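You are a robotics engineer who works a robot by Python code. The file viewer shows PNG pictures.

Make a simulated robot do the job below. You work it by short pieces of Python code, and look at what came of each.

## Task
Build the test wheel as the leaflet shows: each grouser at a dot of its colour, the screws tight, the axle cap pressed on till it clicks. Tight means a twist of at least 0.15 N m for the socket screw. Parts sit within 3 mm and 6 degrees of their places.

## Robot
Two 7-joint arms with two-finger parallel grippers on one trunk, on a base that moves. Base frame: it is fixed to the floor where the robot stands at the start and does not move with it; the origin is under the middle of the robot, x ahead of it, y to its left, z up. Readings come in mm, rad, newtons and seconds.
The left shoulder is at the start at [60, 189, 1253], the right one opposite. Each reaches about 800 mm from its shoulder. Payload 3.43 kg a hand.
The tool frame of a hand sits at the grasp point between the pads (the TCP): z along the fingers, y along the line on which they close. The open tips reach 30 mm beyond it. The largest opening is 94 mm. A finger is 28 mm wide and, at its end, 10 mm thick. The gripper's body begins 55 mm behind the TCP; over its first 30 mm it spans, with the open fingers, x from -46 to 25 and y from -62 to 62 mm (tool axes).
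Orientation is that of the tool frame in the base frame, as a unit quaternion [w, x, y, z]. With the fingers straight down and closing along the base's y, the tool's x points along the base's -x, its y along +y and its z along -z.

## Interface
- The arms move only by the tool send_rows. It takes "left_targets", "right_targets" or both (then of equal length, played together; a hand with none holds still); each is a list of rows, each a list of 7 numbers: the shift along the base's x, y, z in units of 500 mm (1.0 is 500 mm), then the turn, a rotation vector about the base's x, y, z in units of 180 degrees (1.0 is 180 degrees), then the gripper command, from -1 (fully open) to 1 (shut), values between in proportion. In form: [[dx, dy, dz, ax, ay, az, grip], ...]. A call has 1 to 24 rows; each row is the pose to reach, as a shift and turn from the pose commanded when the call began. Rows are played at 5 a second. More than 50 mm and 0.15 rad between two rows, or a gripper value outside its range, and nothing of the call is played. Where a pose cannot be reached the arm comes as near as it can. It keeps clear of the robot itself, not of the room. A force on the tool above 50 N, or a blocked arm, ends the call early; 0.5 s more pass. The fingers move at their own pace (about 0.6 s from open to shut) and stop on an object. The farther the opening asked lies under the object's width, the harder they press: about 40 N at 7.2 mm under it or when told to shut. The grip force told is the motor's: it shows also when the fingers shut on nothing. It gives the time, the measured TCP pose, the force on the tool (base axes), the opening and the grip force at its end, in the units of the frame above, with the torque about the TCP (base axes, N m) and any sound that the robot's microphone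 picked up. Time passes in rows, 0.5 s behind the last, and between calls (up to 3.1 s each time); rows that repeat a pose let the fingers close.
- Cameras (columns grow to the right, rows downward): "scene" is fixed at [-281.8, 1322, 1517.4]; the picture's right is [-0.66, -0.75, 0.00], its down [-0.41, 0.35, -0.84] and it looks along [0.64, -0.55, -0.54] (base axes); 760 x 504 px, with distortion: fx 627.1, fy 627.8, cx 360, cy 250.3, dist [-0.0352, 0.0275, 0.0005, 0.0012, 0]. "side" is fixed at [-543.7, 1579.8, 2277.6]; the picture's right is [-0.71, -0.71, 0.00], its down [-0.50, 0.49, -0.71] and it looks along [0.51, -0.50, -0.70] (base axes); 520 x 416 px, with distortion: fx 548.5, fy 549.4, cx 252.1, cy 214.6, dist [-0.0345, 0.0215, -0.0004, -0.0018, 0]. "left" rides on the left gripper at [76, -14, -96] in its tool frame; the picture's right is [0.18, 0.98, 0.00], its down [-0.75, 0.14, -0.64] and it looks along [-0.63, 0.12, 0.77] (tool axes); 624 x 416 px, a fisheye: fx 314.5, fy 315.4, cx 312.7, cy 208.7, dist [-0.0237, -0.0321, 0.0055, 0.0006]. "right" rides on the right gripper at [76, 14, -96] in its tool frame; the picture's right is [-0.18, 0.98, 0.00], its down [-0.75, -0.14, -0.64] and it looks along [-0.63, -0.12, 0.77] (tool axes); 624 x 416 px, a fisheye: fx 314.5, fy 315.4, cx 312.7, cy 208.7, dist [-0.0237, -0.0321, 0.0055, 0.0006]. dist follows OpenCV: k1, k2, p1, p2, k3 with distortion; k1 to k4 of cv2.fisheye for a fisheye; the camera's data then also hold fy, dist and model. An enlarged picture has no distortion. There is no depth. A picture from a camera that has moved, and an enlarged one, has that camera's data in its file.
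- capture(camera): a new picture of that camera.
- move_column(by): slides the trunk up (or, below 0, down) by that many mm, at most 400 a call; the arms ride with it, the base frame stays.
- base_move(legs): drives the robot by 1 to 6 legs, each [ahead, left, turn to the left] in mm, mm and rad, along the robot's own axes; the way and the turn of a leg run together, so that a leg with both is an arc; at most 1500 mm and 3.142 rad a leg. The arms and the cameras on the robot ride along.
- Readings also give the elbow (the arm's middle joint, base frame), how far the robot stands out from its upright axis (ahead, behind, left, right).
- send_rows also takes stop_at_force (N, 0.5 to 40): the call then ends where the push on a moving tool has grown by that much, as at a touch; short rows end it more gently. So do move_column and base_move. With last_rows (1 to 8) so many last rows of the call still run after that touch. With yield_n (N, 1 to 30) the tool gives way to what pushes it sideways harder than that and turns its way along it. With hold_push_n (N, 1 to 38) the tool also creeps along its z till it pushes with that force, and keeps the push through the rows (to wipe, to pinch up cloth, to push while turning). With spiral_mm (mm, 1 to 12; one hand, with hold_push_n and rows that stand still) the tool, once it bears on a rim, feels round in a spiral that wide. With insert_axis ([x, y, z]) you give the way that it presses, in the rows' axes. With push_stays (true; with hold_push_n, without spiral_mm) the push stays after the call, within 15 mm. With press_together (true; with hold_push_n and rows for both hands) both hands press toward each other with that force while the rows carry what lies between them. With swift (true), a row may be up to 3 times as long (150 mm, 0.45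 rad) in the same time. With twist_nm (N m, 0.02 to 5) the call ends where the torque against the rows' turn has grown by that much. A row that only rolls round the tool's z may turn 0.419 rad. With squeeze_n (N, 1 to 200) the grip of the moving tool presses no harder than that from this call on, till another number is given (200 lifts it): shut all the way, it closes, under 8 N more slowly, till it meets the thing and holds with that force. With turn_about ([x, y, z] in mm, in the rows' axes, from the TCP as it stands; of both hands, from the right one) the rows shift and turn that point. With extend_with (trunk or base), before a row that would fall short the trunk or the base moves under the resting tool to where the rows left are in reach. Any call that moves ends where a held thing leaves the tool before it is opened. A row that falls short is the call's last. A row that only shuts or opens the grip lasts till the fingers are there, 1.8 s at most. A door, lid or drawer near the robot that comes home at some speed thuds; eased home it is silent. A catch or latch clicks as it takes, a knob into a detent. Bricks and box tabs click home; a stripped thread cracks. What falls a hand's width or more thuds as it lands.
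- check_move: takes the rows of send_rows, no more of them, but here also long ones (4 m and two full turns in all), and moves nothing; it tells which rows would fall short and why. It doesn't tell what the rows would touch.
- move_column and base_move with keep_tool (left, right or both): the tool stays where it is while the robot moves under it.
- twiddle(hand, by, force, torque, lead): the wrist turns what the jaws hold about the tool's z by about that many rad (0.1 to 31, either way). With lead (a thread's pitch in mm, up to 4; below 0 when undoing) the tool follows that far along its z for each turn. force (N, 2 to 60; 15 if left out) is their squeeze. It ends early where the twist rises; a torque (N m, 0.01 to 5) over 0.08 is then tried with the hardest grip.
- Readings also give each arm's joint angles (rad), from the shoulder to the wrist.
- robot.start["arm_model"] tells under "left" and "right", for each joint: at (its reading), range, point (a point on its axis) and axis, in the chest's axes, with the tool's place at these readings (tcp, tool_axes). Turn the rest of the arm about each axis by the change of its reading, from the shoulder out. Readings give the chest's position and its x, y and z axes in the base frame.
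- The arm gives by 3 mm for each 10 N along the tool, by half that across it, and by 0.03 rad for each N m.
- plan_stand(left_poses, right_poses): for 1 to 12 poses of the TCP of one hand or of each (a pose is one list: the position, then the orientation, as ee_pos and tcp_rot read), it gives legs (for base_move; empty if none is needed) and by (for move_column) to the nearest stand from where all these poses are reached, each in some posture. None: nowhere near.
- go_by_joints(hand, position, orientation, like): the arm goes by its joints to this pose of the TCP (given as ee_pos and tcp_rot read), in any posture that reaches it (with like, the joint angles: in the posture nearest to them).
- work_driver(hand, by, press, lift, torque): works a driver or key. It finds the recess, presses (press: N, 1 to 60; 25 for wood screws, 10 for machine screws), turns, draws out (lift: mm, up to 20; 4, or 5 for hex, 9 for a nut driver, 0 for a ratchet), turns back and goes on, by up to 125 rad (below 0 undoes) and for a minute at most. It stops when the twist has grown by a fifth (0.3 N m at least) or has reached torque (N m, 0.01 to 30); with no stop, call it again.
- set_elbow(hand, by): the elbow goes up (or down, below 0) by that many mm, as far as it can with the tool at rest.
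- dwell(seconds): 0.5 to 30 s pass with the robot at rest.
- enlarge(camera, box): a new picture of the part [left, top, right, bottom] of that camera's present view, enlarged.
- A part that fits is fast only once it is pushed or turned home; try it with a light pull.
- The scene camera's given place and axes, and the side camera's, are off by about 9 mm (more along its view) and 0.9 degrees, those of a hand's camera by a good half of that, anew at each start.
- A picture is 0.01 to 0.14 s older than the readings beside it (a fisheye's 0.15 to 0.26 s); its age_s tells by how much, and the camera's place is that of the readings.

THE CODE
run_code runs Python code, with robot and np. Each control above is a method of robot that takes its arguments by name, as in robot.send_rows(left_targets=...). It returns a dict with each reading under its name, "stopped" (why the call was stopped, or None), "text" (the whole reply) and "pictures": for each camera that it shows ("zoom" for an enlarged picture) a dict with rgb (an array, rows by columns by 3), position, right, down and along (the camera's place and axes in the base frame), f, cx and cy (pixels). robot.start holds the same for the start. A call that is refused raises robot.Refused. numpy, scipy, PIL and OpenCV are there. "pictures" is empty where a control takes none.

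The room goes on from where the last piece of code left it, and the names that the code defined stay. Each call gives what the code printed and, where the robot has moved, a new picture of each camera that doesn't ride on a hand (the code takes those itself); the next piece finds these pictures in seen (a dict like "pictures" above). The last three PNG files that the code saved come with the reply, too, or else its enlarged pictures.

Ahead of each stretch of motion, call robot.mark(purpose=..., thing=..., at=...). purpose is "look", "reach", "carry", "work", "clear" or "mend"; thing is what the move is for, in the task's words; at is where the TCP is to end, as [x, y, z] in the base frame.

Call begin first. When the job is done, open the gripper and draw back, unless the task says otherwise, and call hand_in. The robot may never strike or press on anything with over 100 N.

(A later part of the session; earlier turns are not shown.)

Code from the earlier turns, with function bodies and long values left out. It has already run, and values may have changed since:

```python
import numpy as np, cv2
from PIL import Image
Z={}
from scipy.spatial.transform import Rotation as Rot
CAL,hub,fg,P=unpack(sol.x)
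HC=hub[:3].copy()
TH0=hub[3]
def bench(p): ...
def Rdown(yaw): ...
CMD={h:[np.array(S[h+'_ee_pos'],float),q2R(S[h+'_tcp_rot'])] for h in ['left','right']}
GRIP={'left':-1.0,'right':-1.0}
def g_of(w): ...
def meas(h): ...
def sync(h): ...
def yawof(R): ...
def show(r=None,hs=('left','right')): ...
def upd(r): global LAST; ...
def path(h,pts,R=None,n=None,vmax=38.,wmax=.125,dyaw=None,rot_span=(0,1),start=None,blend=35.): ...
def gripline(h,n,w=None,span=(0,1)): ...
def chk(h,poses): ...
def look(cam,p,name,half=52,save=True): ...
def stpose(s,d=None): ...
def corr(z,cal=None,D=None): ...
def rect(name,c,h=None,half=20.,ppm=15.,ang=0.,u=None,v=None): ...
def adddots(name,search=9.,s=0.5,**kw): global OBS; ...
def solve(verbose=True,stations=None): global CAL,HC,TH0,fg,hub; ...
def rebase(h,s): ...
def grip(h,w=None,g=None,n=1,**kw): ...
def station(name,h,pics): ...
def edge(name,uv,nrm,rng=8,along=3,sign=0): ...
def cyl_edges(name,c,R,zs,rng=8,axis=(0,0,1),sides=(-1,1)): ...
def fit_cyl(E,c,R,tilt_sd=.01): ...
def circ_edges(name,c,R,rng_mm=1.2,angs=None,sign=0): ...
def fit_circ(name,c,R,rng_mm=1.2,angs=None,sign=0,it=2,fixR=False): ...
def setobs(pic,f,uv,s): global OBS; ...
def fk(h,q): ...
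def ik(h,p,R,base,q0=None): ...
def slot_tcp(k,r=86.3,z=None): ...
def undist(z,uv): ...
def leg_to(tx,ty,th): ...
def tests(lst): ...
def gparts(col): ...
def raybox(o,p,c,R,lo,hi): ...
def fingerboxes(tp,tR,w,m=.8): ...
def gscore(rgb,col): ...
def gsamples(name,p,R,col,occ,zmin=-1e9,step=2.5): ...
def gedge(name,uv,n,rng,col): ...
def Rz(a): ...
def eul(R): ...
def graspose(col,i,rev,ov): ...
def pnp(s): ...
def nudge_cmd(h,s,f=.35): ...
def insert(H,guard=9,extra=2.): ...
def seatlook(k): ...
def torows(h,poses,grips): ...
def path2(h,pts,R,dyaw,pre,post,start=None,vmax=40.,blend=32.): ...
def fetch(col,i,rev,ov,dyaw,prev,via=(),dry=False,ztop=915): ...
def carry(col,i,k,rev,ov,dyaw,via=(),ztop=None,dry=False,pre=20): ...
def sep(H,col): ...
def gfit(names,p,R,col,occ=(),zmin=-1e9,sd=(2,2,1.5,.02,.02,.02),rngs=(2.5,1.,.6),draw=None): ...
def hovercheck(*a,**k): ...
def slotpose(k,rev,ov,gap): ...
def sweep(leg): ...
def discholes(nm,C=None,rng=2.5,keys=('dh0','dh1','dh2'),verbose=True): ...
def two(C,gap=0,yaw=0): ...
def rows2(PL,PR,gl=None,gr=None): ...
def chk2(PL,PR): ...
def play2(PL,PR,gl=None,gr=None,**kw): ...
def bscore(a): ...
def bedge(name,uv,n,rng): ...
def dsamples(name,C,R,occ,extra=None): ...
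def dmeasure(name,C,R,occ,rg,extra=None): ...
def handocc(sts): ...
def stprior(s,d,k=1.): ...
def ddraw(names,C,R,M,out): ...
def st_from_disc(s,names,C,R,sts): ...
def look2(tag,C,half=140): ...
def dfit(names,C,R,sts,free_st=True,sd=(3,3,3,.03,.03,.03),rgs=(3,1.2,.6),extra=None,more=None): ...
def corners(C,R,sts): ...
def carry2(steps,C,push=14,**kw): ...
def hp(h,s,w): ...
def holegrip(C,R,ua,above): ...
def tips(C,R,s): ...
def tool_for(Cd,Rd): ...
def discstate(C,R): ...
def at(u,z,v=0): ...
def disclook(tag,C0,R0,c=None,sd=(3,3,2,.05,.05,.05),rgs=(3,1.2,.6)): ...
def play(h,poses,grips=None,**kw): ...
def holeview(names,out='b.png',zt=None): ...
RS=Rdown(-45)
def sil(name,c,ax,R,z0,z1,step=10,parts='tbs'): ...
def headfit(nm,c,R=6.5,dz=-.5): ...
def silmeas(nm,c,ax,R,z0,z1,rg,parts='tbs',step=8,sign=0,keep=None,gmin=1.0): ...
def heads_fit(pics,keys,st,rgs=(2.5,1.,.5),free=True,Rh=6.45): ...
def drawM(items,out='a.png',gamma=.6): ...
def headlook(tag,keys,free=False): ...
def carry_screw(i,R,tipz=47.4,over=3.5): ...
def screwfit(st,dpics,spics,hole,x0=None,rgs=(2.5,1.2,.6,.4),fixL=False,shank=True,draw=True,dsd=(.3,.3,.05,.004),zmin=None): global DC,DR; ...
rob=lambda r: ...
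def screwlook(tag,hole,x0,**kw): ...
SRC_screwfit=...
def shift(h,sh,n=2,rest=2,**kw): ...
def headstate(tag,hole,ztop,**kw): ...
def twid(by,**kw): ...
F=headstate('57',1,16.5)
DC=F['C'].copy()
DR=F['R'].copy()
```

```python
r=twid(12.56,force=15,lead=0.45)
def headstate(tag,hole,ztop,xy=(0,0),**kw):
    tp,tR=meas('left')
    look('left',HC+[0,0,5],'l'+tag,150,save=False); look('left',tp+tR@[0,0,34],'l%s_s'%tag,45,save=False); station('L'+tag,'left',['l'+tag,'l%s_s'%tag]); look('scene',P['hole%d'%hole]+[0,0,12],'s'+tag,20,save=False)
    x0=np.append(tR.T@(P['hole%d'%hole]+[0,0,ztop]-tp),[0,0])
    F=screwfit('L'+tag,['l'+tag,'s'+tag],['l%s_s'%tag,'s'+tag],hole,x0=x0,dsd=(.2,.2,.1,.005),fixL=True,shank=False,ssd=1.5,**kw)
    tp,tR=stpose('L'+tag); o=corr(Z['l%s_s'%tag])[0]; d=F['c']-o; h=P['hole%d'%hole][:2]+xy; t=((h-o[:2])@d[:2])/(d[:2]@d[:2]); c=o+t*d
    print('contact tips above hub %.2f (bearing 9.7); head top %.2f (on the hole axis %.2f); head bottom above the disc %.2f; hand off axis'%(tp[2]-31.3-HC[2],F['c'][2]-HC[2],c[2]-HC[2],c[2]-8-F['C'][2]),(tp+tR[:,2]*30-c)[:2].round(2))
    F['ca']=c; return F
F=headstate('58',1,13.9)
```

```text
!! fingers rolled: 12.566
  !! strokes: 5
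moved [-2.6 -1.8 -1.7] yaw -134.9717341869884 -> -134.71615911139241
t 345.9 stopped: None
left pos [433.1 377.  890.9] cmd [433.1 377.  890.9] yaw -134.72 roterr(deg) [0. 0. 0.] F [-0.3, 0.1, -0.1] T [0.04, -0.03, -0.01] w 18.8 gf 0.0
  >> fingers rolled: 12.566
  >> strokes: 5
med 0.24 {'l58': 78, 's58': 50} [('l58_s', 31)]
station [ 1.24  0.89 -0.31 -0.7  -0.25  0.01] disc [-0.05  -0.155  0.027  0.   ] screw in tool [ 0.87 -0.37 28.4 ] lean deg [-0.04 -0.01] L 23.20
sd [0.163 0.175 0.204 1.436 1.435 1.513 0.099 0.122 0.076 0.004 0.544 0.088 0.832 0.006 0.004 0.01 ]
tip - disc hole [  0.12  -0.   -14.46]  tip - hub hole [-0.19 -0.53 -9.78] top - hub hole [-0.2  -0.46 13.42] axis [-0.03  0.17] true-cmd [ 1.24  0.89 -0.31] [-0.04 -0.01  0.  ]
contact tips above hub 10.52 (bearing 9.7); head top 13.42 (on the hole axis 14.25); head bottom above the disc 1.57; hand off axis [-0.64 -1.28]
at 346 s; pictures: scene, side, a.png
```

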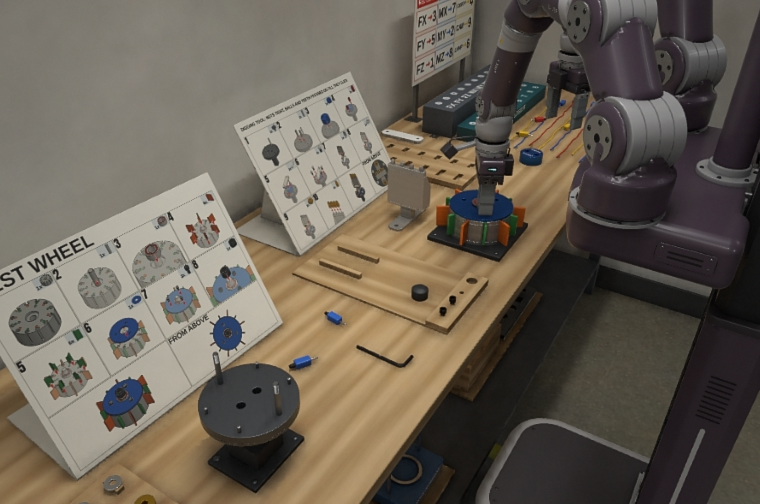

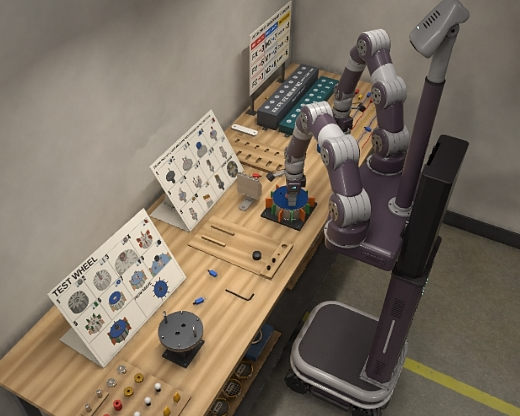

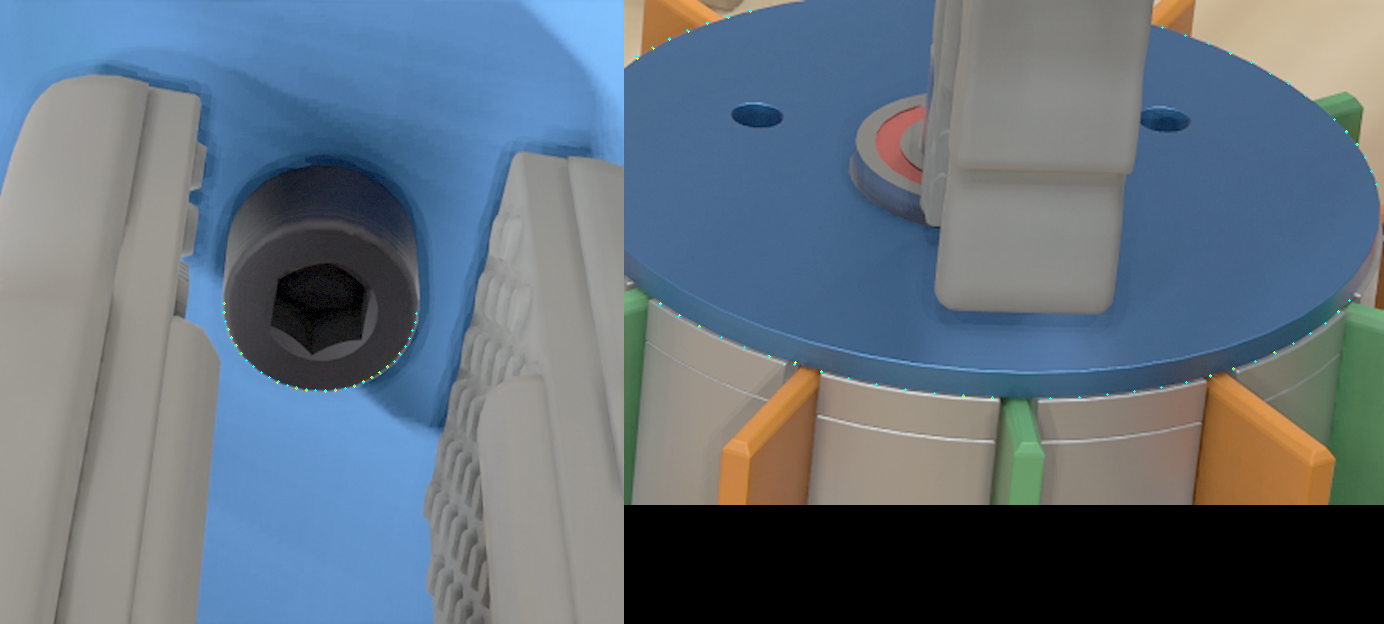

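```python
DC=F['C'].copy(); DR=F['R'].copy()
rebase('left','L58'); r=shift('left',[.5,1.0,0.1],n=1,rest=0)
r=twid(11,force=20,lead=0.02,torque=0.3)
F=headstate('59',1,12.8)
```

```text
!! fingers rolled: 10.996
  !! strokes: 5
moved [ 1.6 -1.9  1.1] yaw -134.71615911139241 -> -45.0296838872558
t 388.5 stopped: None
left pos [436.2 378.  892.4] cmd [436.2 378.  892.4] yaw -45.03 roterr(deg) [0. 0. 0.] F [-0.2, -0.5, -0.7] T [0.01, 0.03, -0.01] w 18.1 gf 0.1
  >> fingers rolled: 10.996
  >> strokes: 5
med 0.22 {'l59': 49, 's59': 48} [('l59_s', 31), ('s59', 25)]
station [-1.39  1.1  -1.17  0.16  0.01  0.14] disc [-0.027  0.129 -0.076  0.   ] screw in tool [ 0.11  0.57 29.74] lean deg [-0.03 -0.  ] L 23.20
sd [0.132 0.155 0.188 1.445 1.47  1.462 0.097 0.121 0.076 0.005 0.174 0.045 0.256 0.006 0.004 0.01 ]
tip - disc hole [  0.33   0.23 -15.08]  tip - hub hole [ -0.01  -0.16 -10.48] top - hub hole [ 0.09  0.1  12.72] axis [0.24 0.65] true-cmd [-1.39  1.1  -1.17] [0.01 0.   0.01]
contact tips above hub 11.16 (bearing 9.7); head top 12.72 (on the hole axis 12.73); head bottom above the disc 0.13; hand off axis [-0.32 -0.49]
at 389 s; pictures: scene, side, a.png
```

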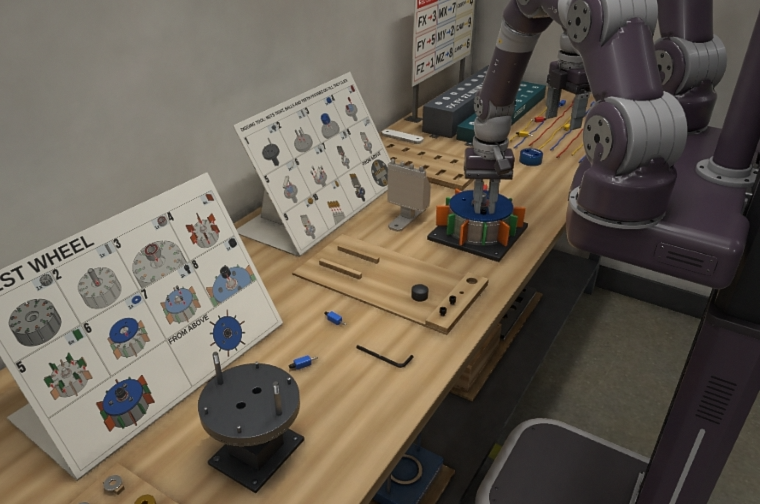

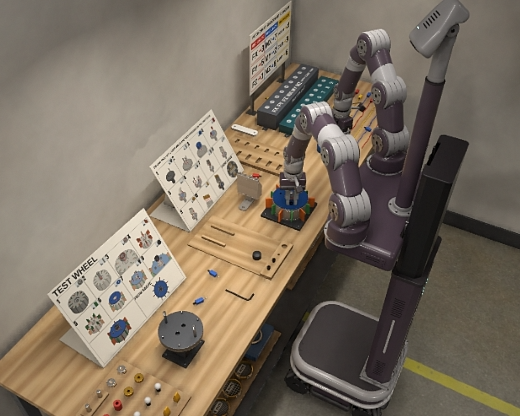

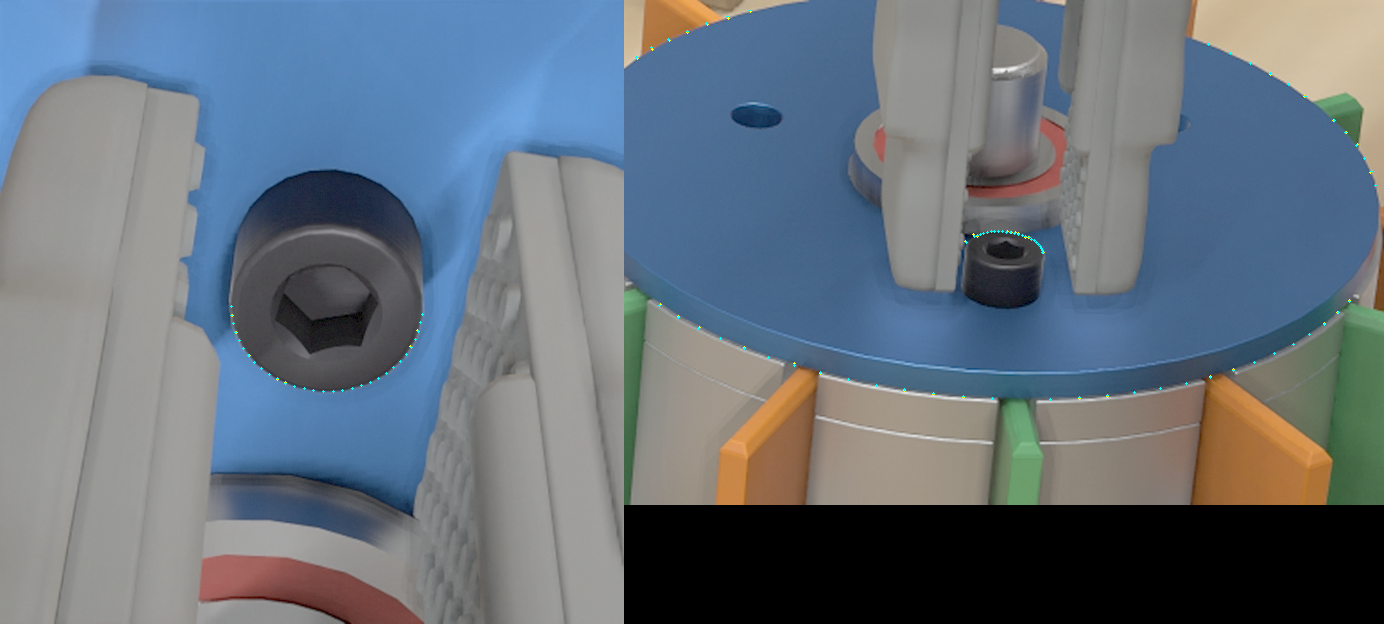

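```python
DC=F['C'].copy(); DR=F['R'].copy()
def tang(i):
    d=P['bring']-P['hole%d'%i]; return np.degrees(np.arctan2(d[1],d[0]))
def roll(h,deg,step=6.,**kw):
    """pure roll about the tool's z; deg>0 is clockwise from above"""
    p0,R0=CMD[h]; n=int(np.ceil(abs(deg)/step)); g=kw.pop('grips',None)
    ps=[(p0,R0@Rot.from_rotvec([0,0,np.radians(deg)*(k+1)/n]).as_matrix()) for k in range(n)]
    return play(h,ps,g and [g]*n,**kw)
rebase('left','L59'); print(tang(1))
tg=np.array([F['ca'][0],F['ca'][1],HC[2]+31.3+6.6])
ps=path('left',[tg],Rdown(tang(1)+24),n=5)
r=play('left',ps,[g_of(19)]*5,stop_at_force=6); show(r,hs=['left'])
r=grip('left',g=1.); show(r,hs=['left'])
look('left',P['hole1']+[0,0,12],'l60',45); look('scene',P['hole1']+[0,0,12],'s60',20)
```

```text
-44.091909232898885
t 389.9 stopped: None
left pos [435.2 378.5 886.8] cmd [435.001 379.259 886.667] yaw -19.92 roterr(deg) [ 0.033 -0.471  0.169] F [-1.3, 0.0, -0.3] T [-0.01, 0.0, -0.02] w 18.1 gf 0.0
  >> left joints allow a turn about the tool's z of: [2.967, -2.793]
t 390.4 stopped: None
left pos [435.1 378.7 886.8] cmd [435.001 379.259 886.667] yaw -19.92 roterr(deg) [ 0.053 -0.358  0.169] F [-0.4, 0.2, -0.6] T [-0.02, -0.01, 0.08] w 12.2 gf 40.1
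  >> left joints allow a turn about the tool's z of: [2.967, -2.793]
at 390 s; pictures: scene, side, l60.png, s60.png
```

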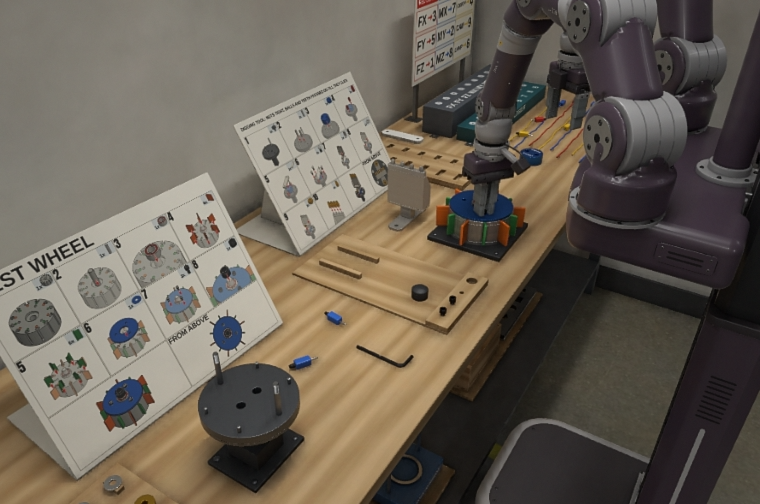

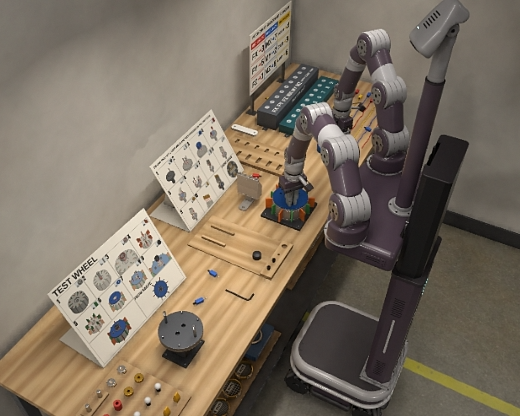

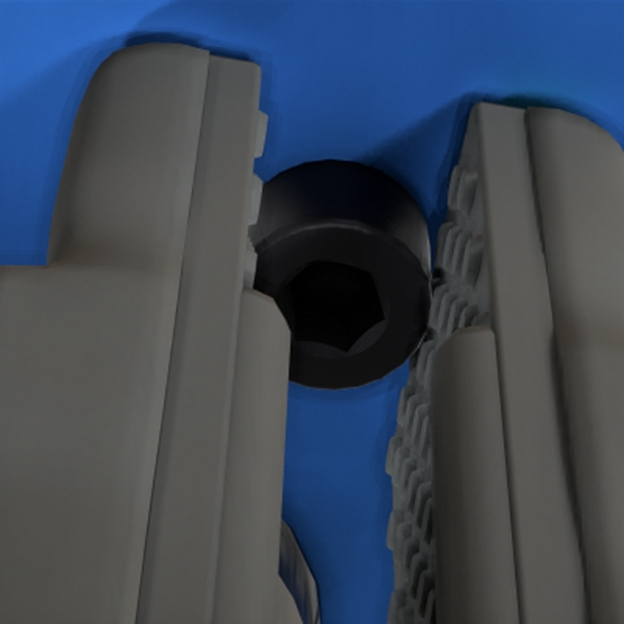

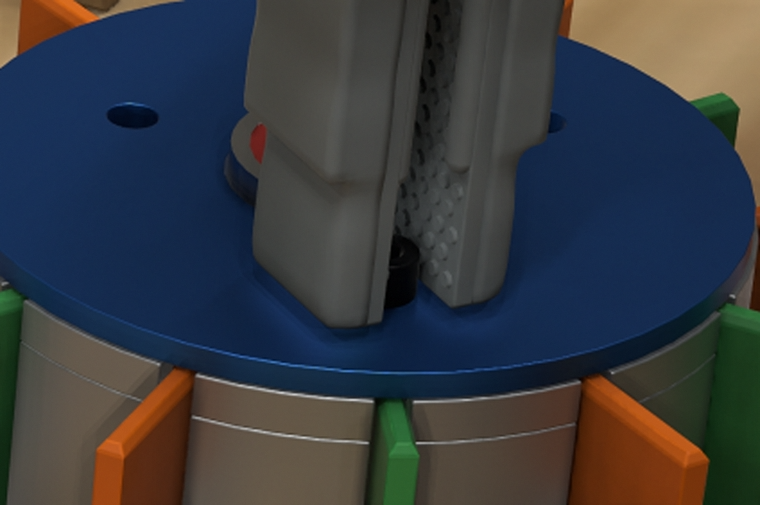

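```python
r=roll('left',48,step=5,twist_nm=0.3); show(r,hs=['left'])
look('left',P['hole1']+[0,0,12],'l61',45,save=False)
Image.fromarray(np.hstack([(255*(Z[n]['rgb']/255.)**.45).astype(np.uint8) for n in('l60','l61')])).save('a.png')
```

```text
t 393.1 stopped: None
left pos [434.8 378.7 886.9] cmd [435.001 379.259 886.667] yaw -67.73 roterr(deg) [ 0.126 -0.223  0.362] F [-1.4, -0.1, 0.0] T [-0.02, 0.09, 0.21] w 11.7 gf 39.5
  >> left joints allow a turn about the tool's z of: [2.269, -3.665]
at 393 s; pictures: scene, side, a.png
```

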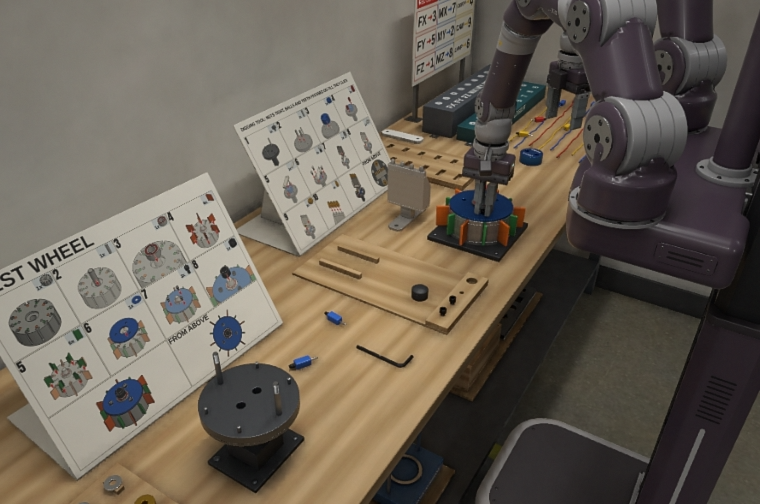

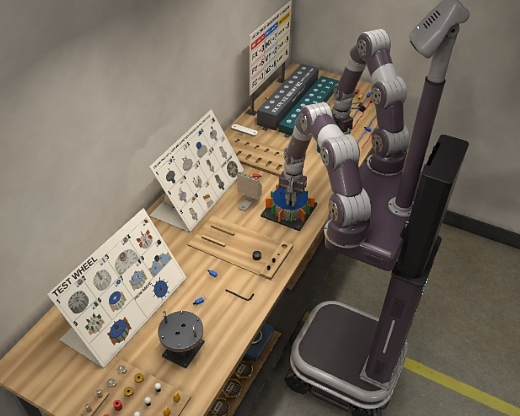

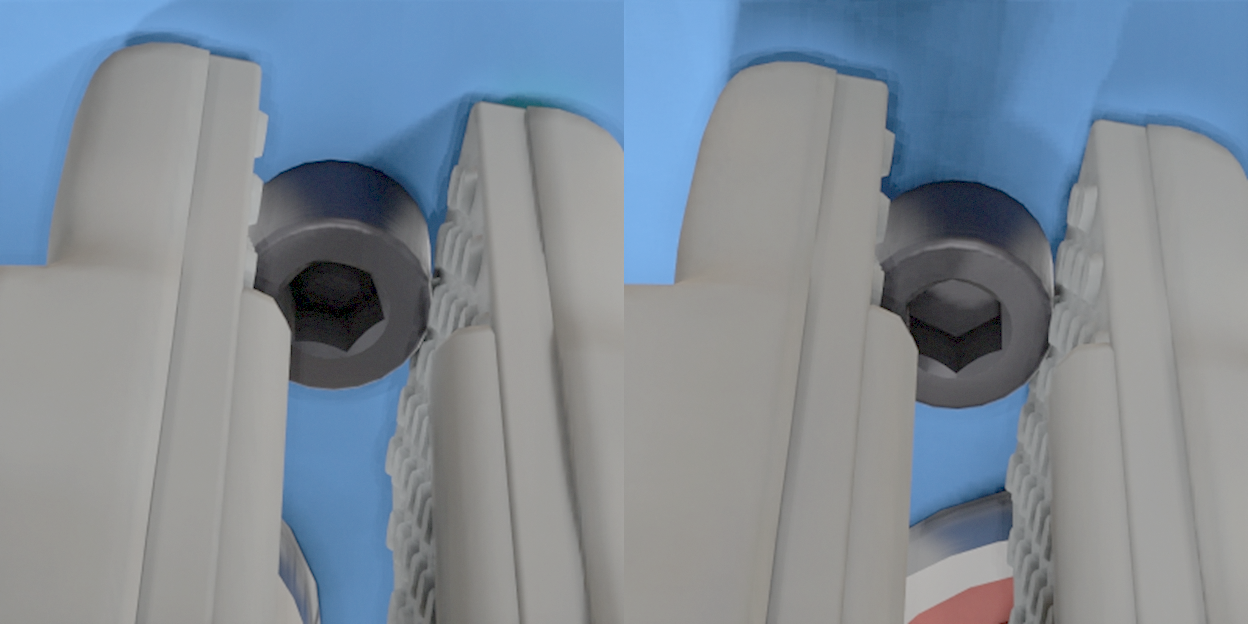

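```python
def hexview(nms,hole,z=12.65,out='b.png'):
    ims=[]
    for nm in nms:
        c0=P['hole%d'%hole]+[0,0,z]; c,R,e,E=headfit(nm,c0)
        im,W,uv=rect(nm,c,h=c[2]-.5,half=7,ppm=32); im=np.ascontiguousarray((255*np.clip(im/110.,0,1)**.5).astype(np.uint8))
        for a in range(0,360,10):
            q=np.array([np.cos(np.radians(a)),np.sin(np.radians(a))]); r0=4.4 if a%30==0 else 4.8
            cv2.line(im,(int(224-q[1]*32*r0),int(224-q[0]*32*r0)),(int(224-q[1]*32*5.1),int(224-q[0]*32*5.1)),(255,255,0) if a%60 else (255,0,0),1)
        ims.append(im)
    Image.fromarray(np.hstack(ims)).save(out)
hexview(['l59_s','l60','l61'],1)
```

```text
at 393 s; pictures: b.png
```

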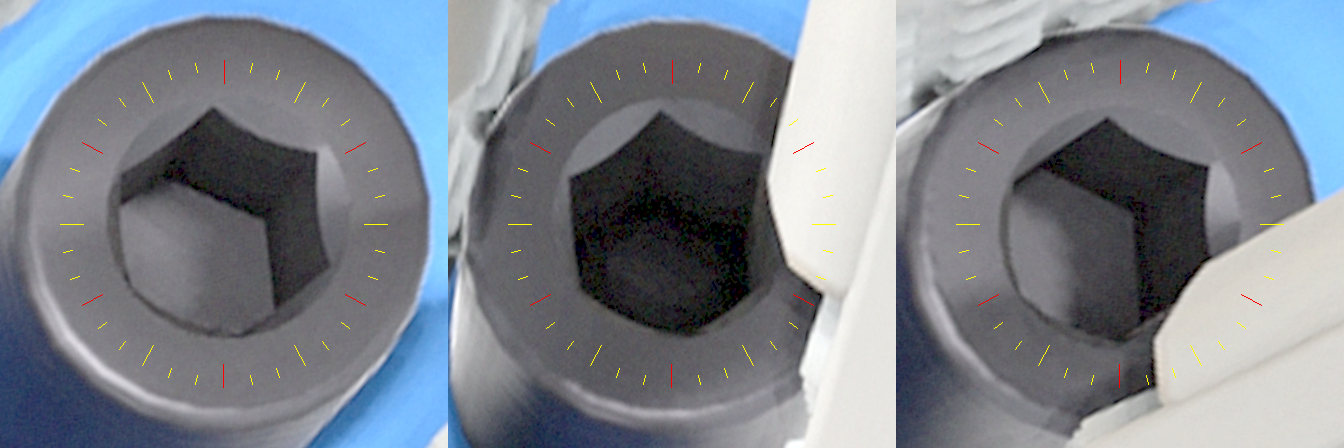

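```python
DONE=[1]
def to_screw(k,top):
    p0,R0=CMD['left']; hov=P[k]+[0,0,31.3+6]; d=hov-p0; d[2]=0; d/=np.linalg.norm(d)
    first=[(p0,R0),(p0+[0,0,1],R0),(p0+[0,0,9],R0)]
    ps=first+path('left',[np.array([p0[0],p0[1],top]),np.array([*(hov-d*45)[:2],top-14]),hov+[0,0,30],hov],RS,start=first[-1],rot_span=(.15,.8),blend=24)
    gs=[g_of(19)]*3+[g_of(19+min(1,i/6)*5) for i in range(len(ps)-3)]
    return ps,gs
ps,gs=to_screw('s2',918); print(len(ps),chk('left',ps))
for p,R in ps: print(bench(p).round(0),round(p[2]-31.3-HC[2]),round(np.linalg.norm((p-HC)[:2])),round(yawof(R)))
robot.mark(purpose='clear',thing='first socket screw',at=[float(x) for x in ps[2][0]])
r=play('left',ps[:1],gs[:1]); print(r['left_width'],r['left_ft_torque'])
robot.mark(purpose='reach',thing='second socket screw',at=[float(x) for x in P['s2']+[0,0,26.3]])
r=play('left',ps[1:],gs[1:]); r=upd(robot.dwell(seconds=.5)); show(r,hs=['left'])
tp,tR=headlook('62',['s2','s3'])
```

```text
14 every row is in reach
[524. 241. 887.] 7 41 -68
[524. 241. 888.] 8 41 -68
[524. 241. 896.] 16 41 -68
[524. 242. 904.] 24 42 -68
[521. 257. 916.] 36 57 -68
[514. 288. 915.] 35 88 -66
[507. 322. 912.] 32 123 -62
[500. 357. 910.] 30 158 -58
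[493. 391. 908.] 28 193 -54
[485. 425. 905.] 25 228 -49
[478. 458. 894.] 14 261 -45
[473. 481. 874.] -6 285 -45
[472. 487. 854.] -26 290 -45
[472. 487. 846.] -34 291 -45
18.6 [0.02, 0.0, -0.01]
t 397.3 stopped: None
left pos [314.5 601.2 846.1] cmd [315.6   600.302 845.658] yaw -45.03 roterr(deg) [ 0.018 -0.256 -0.028] F [0.1, 0.2, 0.3] T [0.01, 0.0, -0.01] w 23.7 gf 0.1
med 0.35 [ 0.02 -0.39 -1.04 -0.52  0.76  1.06 -0.01 -0.01  0.01  0.01  0.  ] sd [0.12 0.1  0.19 2.12 1.69 1.39 0.05 0.05 0.05 0.05 0.05]
in tool [-1.029  0.301 36.707] true-cmd [-1.083  0.512 -0.597] [-0.012 -0.212  0.033]
at 397 s; pictures: scene, side, a.png
```

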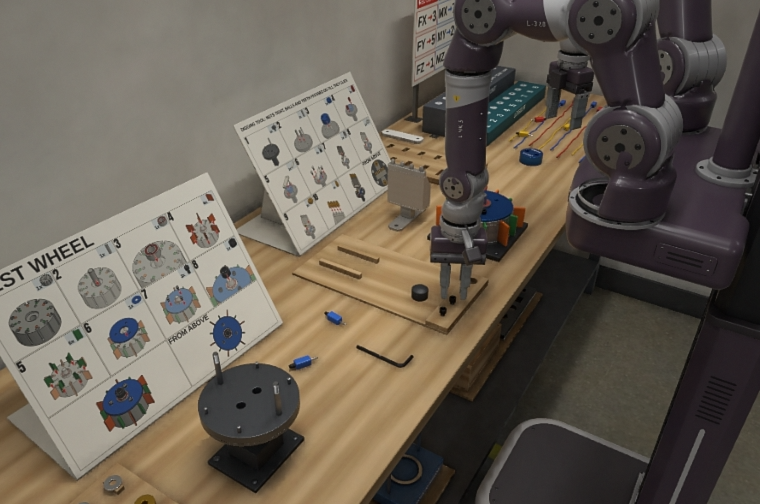

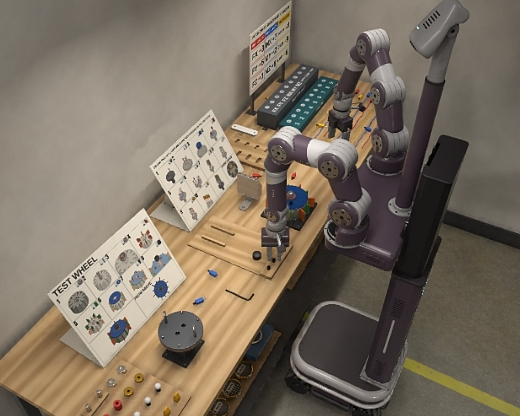

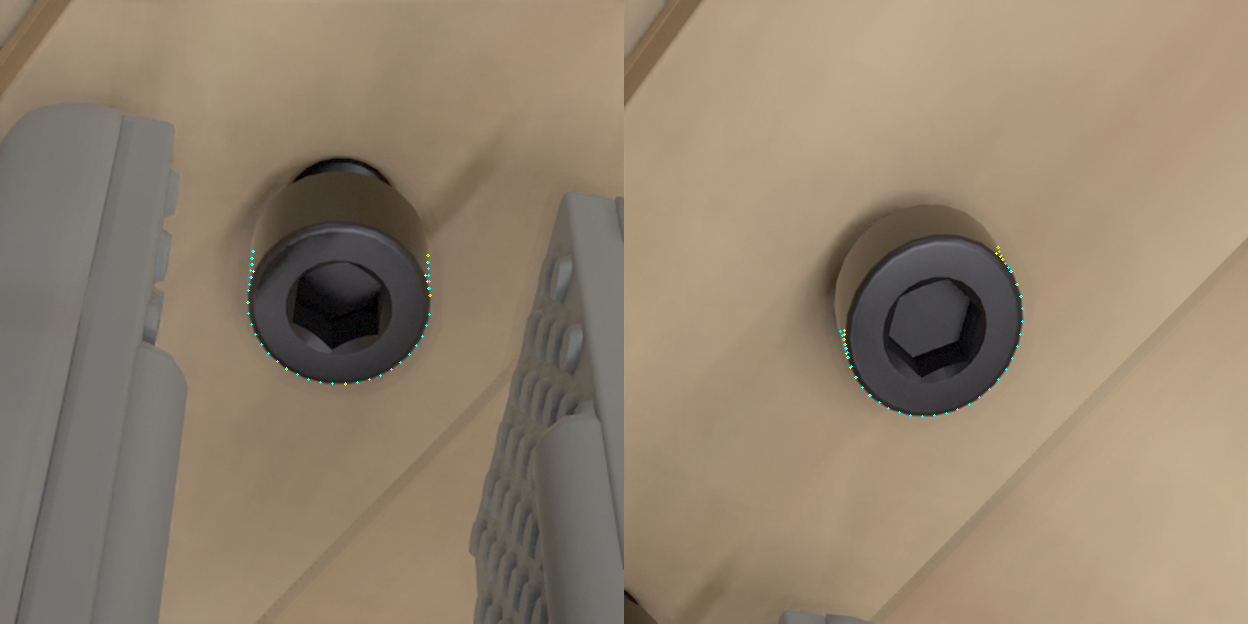

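```python
nudge_cmd('left','L62',.6)
tg=P['s2']+[0,0,26.1]
ps=path('left',[np.array([tg[0],tg[1],tg[2]+6]),tg],RS,n=4,blend=3); ps+=[ps[-1]]*2
r=play('left',ps,gripline('left',len(ps),19,(.2,.7))); show(r,hs=['left'])
tp,tR=headlook('63',['s2','s3'])
```

```text
t 398.5 stopped: None
left pos [315.8 601.2 835.2] cmd [315.6   600.302 834.458] yaw -44.92 roterr(deg) [ 0.062 -0.15   0.078] F [0.1, 0.0, 0.4] T [-0.04, 0.0, 0.01] w 19.9 gf 0.2
  >> left joints allow a turn about the tool's z of: [4.712, -6.283]
med 0.43 [ 1.2  -0.56 -1.01  0.64  0.76 -1.22  0.03 -0.01 -0.04  0.01  0.  ] sd [0.13 0.07 0.18 1.57 1.91 1.78 0.08 0.05 0.09 0.05 0.05]
in tool [ 0.726 -1.28  25.826] true-cmd [ 1.403  0.335 -0.27 ] [ 0.099 -0.106  0.007]
at 399 s; pictures: scene, side, a.png
```

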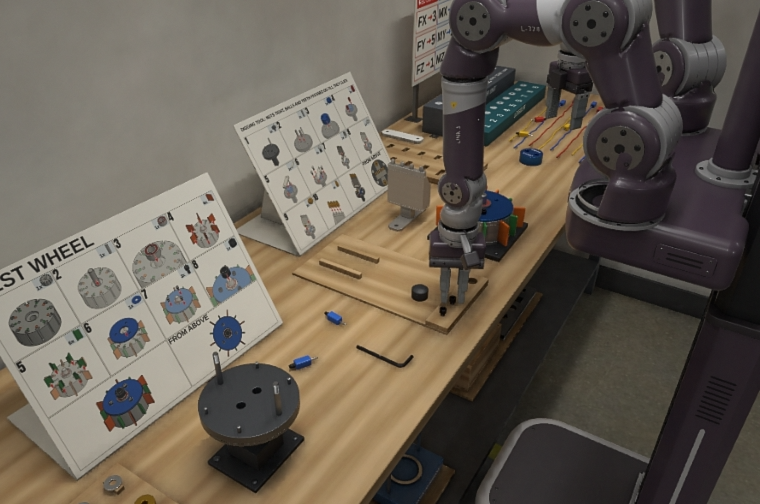

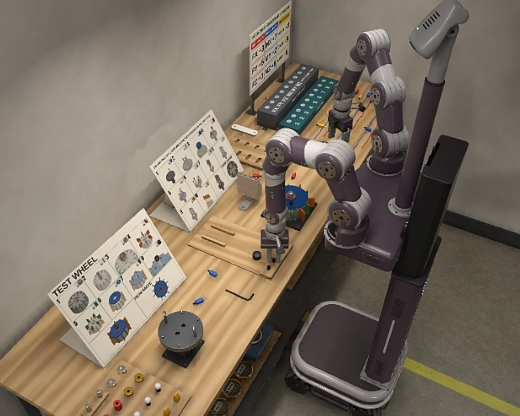

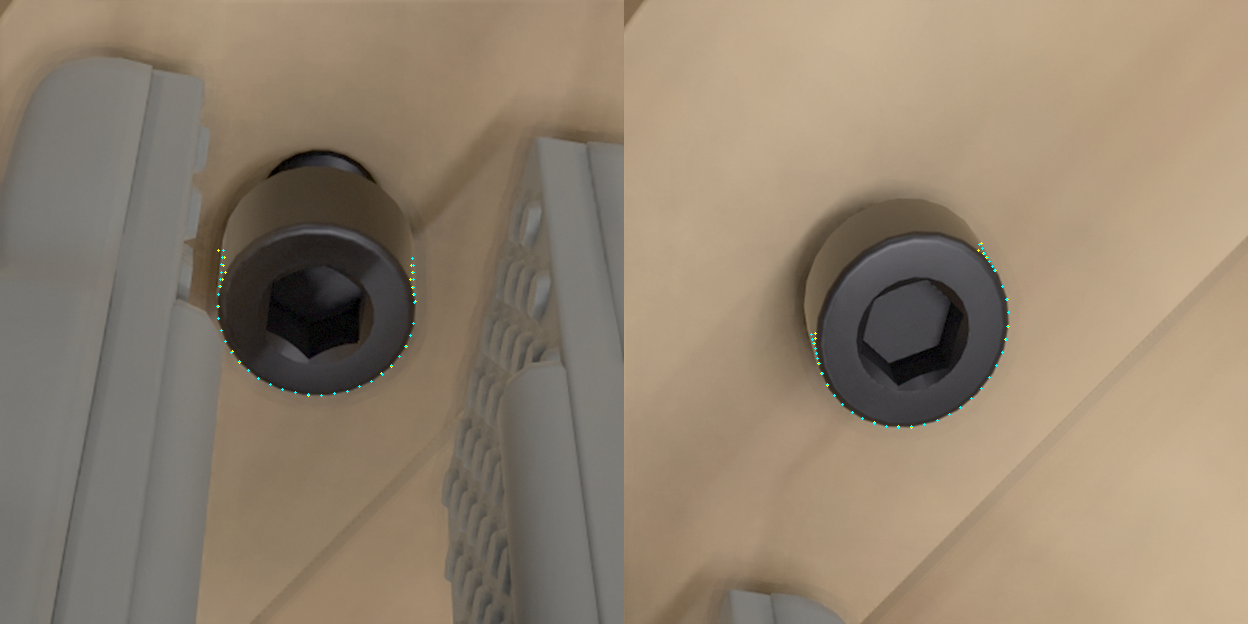

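```python
rebase('left','L63'); p0,R0=CMD['left']; sh=np.array([-1.2,-.3,.3])
r=play('left',[(p0+sh,R0)]*4,[g_of(19),g_of(19),g_of(13),g_of(7.5)]); show(r,hs=['left'])
r=upd(robot.dwell(seconds=.5)); show(r,hs=['left'])
look('left',P['s2'],'l64',45); look('scene',P['s2']+[0,0,5],'s64',22)
```

```text
t 399.8 stopped: None
left pos [316.3 601.8 834.5] cmd [315.803 600.338 834.487] yaw -45.03 roterr(deg) [-0.336 -0.167 -0.036] F [-0.9, -0.1, -0.8] T [0.01, 0.02, 0.03] w 10.5 gf 20.4
  >> left joints allow a turn about the tool's z of: [4.712, -6.283]
t 400.3 stopped: None
left pos [316.6 601.7 834.6] cmd [315.803 600.338 834.487] yaw -45.03 roterr(deg) [-0.442 -0.123 -0.036] F [0.0, 0.9, 0.1] T [0.0, 0.01, -0.02] w 10.4 gf 20.5
at 400 s; pictures: scene, side, l64.png, s64.png
```

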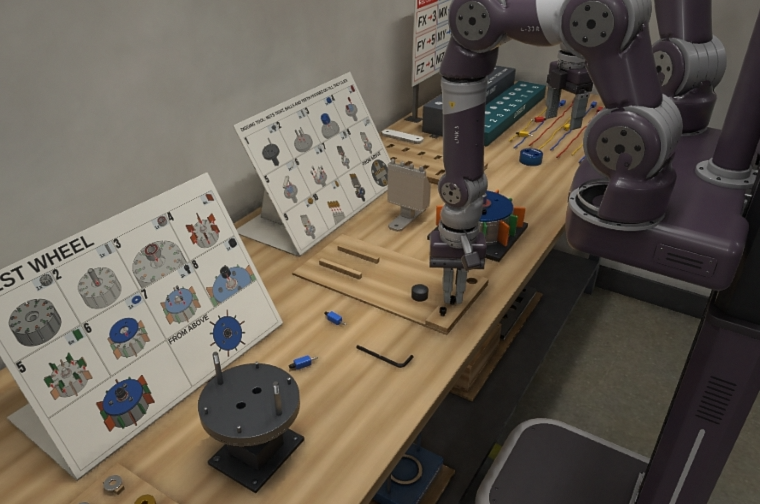

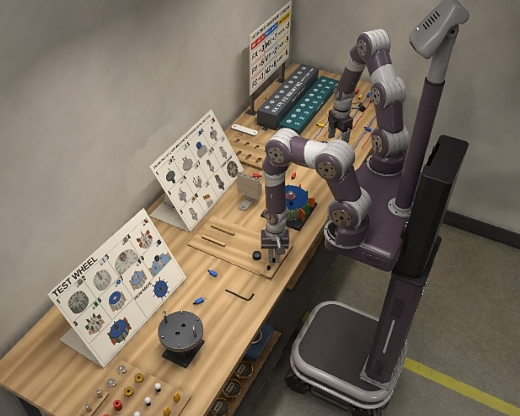

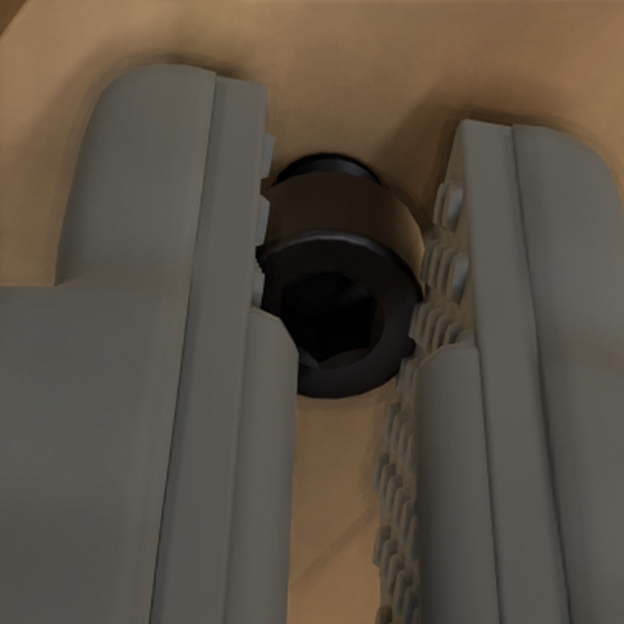

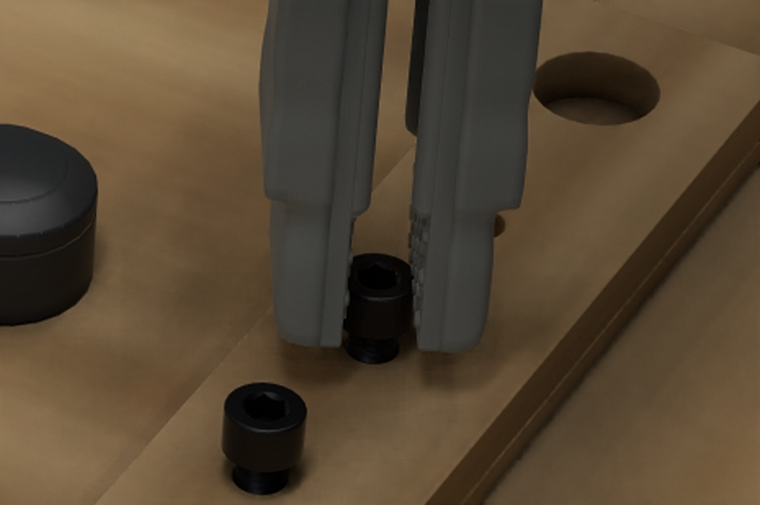

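```python
def carry_screw(i,R,tipz=49.3,over=3.,top=930):
    p0=CMD['left'][0]; hov=P['hole%d'%i]+[0,0,4.7+over+tipz]
    first=[(p0+[0,0,4],CMD['left'][1]),(p0+[0,0,14],CMD['left'][1])]
    d=hov-p0; d[2]=0; d/=np.linalg.norm(d)
    ps=first+path('left',[np.array([*(p0+d*8)[:2],top-40]),np.array([*(p0+d*110)[:2],top]),np.array([hov[0],hov[1],top]),hov],R,start=first[-1],rot_span=(.1,.8),blend=24)
    return ps+[ps[-1]],hov
ps,hov=carry_screw(0,RS); print(len(ps),chk('left',ps))
for p,R in ps: print(bench(p).round(0),round(p[2]-49.3-HC[2]),round(np.linalg.norm((p-HC)[:2])))
robot.mark(purpose='carry',thing='second socket screw',at=[float(x) for x in hov-[0,0,13]])
r=play('left',ps); r=upd(robot.dwell(seconds=.5)); show(r,hs=['left'])
SRC_screwfit=SRC_screwfit.replace("[ssd,ssd,ssd,.006,.004,","[ssd,ssd,ssd,lsd,lsd,").replace("ssd=.12):","ssd=.12,lsd=.005):"); exec(SRC_screwfit)
F=screwlook('65',0,[.1,0,26.1,0,0],dsd=(.15,.15,.1,.003),fixL=True,ssd=.4,lsd=.03)
```

```text
15 every row is in reach
[472. 487. 838.] -60 290
[472. 487. 848.] -50 290
[473. 485. 858.] -40 289
[475. 480. 879.] -20 283
[485. 456. 900.] 2 258
[498. 424. 914.] 15 223
[511. 391. 926.] 28 189
[525. 356. 930.] 32 152
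[539. 322. 930.] 32 116
[553. 287. 930.] 32 82
[567. 252. 930.] 32 52
[580. 220. 929.] 31 38
[586. 207. 915.] 17 41
[586. 206. 906.] 8 41
[586. 206. 906.] 8 41
t 404.0 stopped: None
left pos [503.7 362.4 905.5] cmd [504.056 362.668 905.767] yaw -45.03 roterr(deg) [-0.237 -0.274 -0.028] F [-0.3, -0.1, 0.7] T [0.0, 0.01, 0.04] w 10.4 gf 20.0
med 0.23 {'l65': 83, 's65': 22} [('l65_s', 19), ('l65_s', 4), ('l65_s', 21), ('s65', 23), ('s65', 12), ('s65', 17)]
station [ 0.34 -0.86  0.76  0.78  0.99  0.5 ] disc [-0.148 -0.149  0.014 -0.003] screw in tool [-0.07 -0.07 26.33] lean deg [ 0.35 -0.  ] L 23.20
sd [0.132 0.133 0.129 1.365 1.389 1.399 0.087 0.103 0.069 0.002 0.142 0.092 0.158 0.005 0.005 0.01 ]
tip - disc hole [ 0.38 -1.56  3.35]  tip - hub hole [ 0.07 -1.3   7.96] top - hub hole [ 0.09 -1.32 31.16] axis [ 0.03 -0.06] true-cmd [-0.01 -1.13  0.49] [-0.19 -0.22  0.  ]
at 404 s; pictures: scene, side, a.png
```

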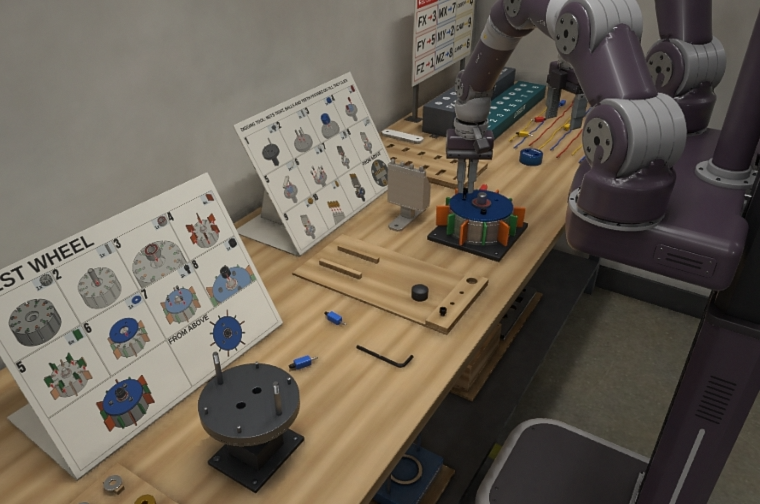

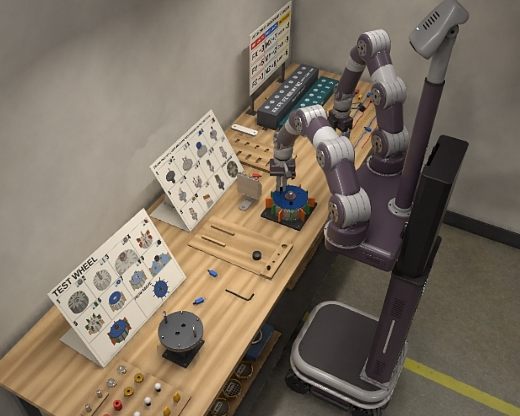

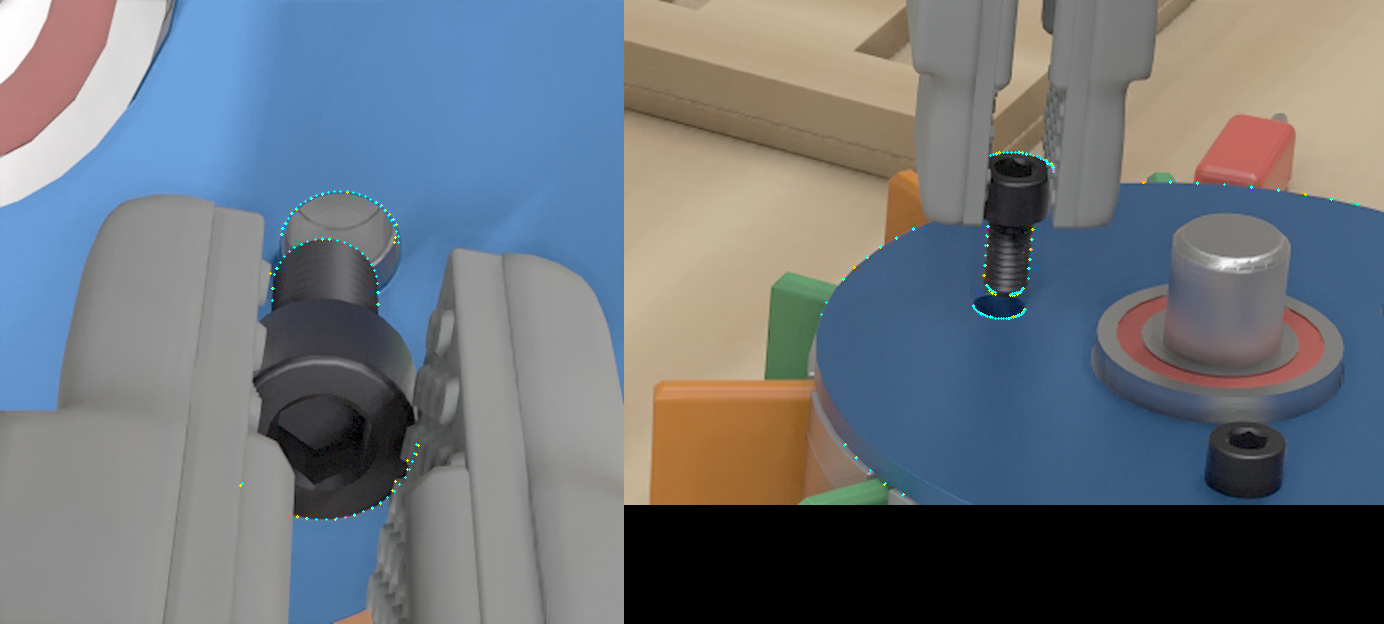

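```python
DC=F['C'].copy(); DR=F['R'].copy(); X0=F['x'][10:15].copy()
rebase('left','L65')
r=shift('left',[-.2,1.2,-2.0],n=2,rest=3); show(r,hs=['left'])
F=screwlook('66',0,X0,dsd=(.1,.1,.1,.002),fixL=True,rgs=(1.5,.8,.4))
```

```text
t 405.1 stopped: None
left pos [502.5 363.2 904.4] cmd [503.843 362.737 904.26 ] yaw -45.03 roterr(deg) [-0.045 -0.057 -0.029] F [0.5, -0.1, -1.2] T [0.01, 0.01, -0.01] w 10.4 gf 19.9
  >> left joints allow a turn about the tool's z of: [2.618, -3.316]
med 0.22 {'l66': 77, 's66': 21} [('l66_s', 19), ('l66_s', 4), ('l66_s', 21), ('s66', 23), ('s66', 12), ('s66', 4)]
station [ 0.67 -0.15 -0.1   0.62 -0.03  0.46] disc [-0.049 -0.026 -0.014 -0.   ] screw in tool [-0.11 -0.02 26.31] lean deg [ 0.4 -0. ] L 23.20
sd [0.121 0.115 0.101 1.306 1.339 1.362 0.069 0.077 0.059 0.001 0.074 0.061 0.089 0.003 0.003 0.01 ]
tip - disc hole [-0.35 -0.    1.42]  tip - hub hole [-0.7   0.22  6.02] top - hub hole [-0.7   0.19 29.22] axis [ 0.   -0.08] true-cmd [-0.68  0.31  0.04] [-0.01 -0.06 -0.  ]
at 405 s; pictures: scene, side, a.png
```

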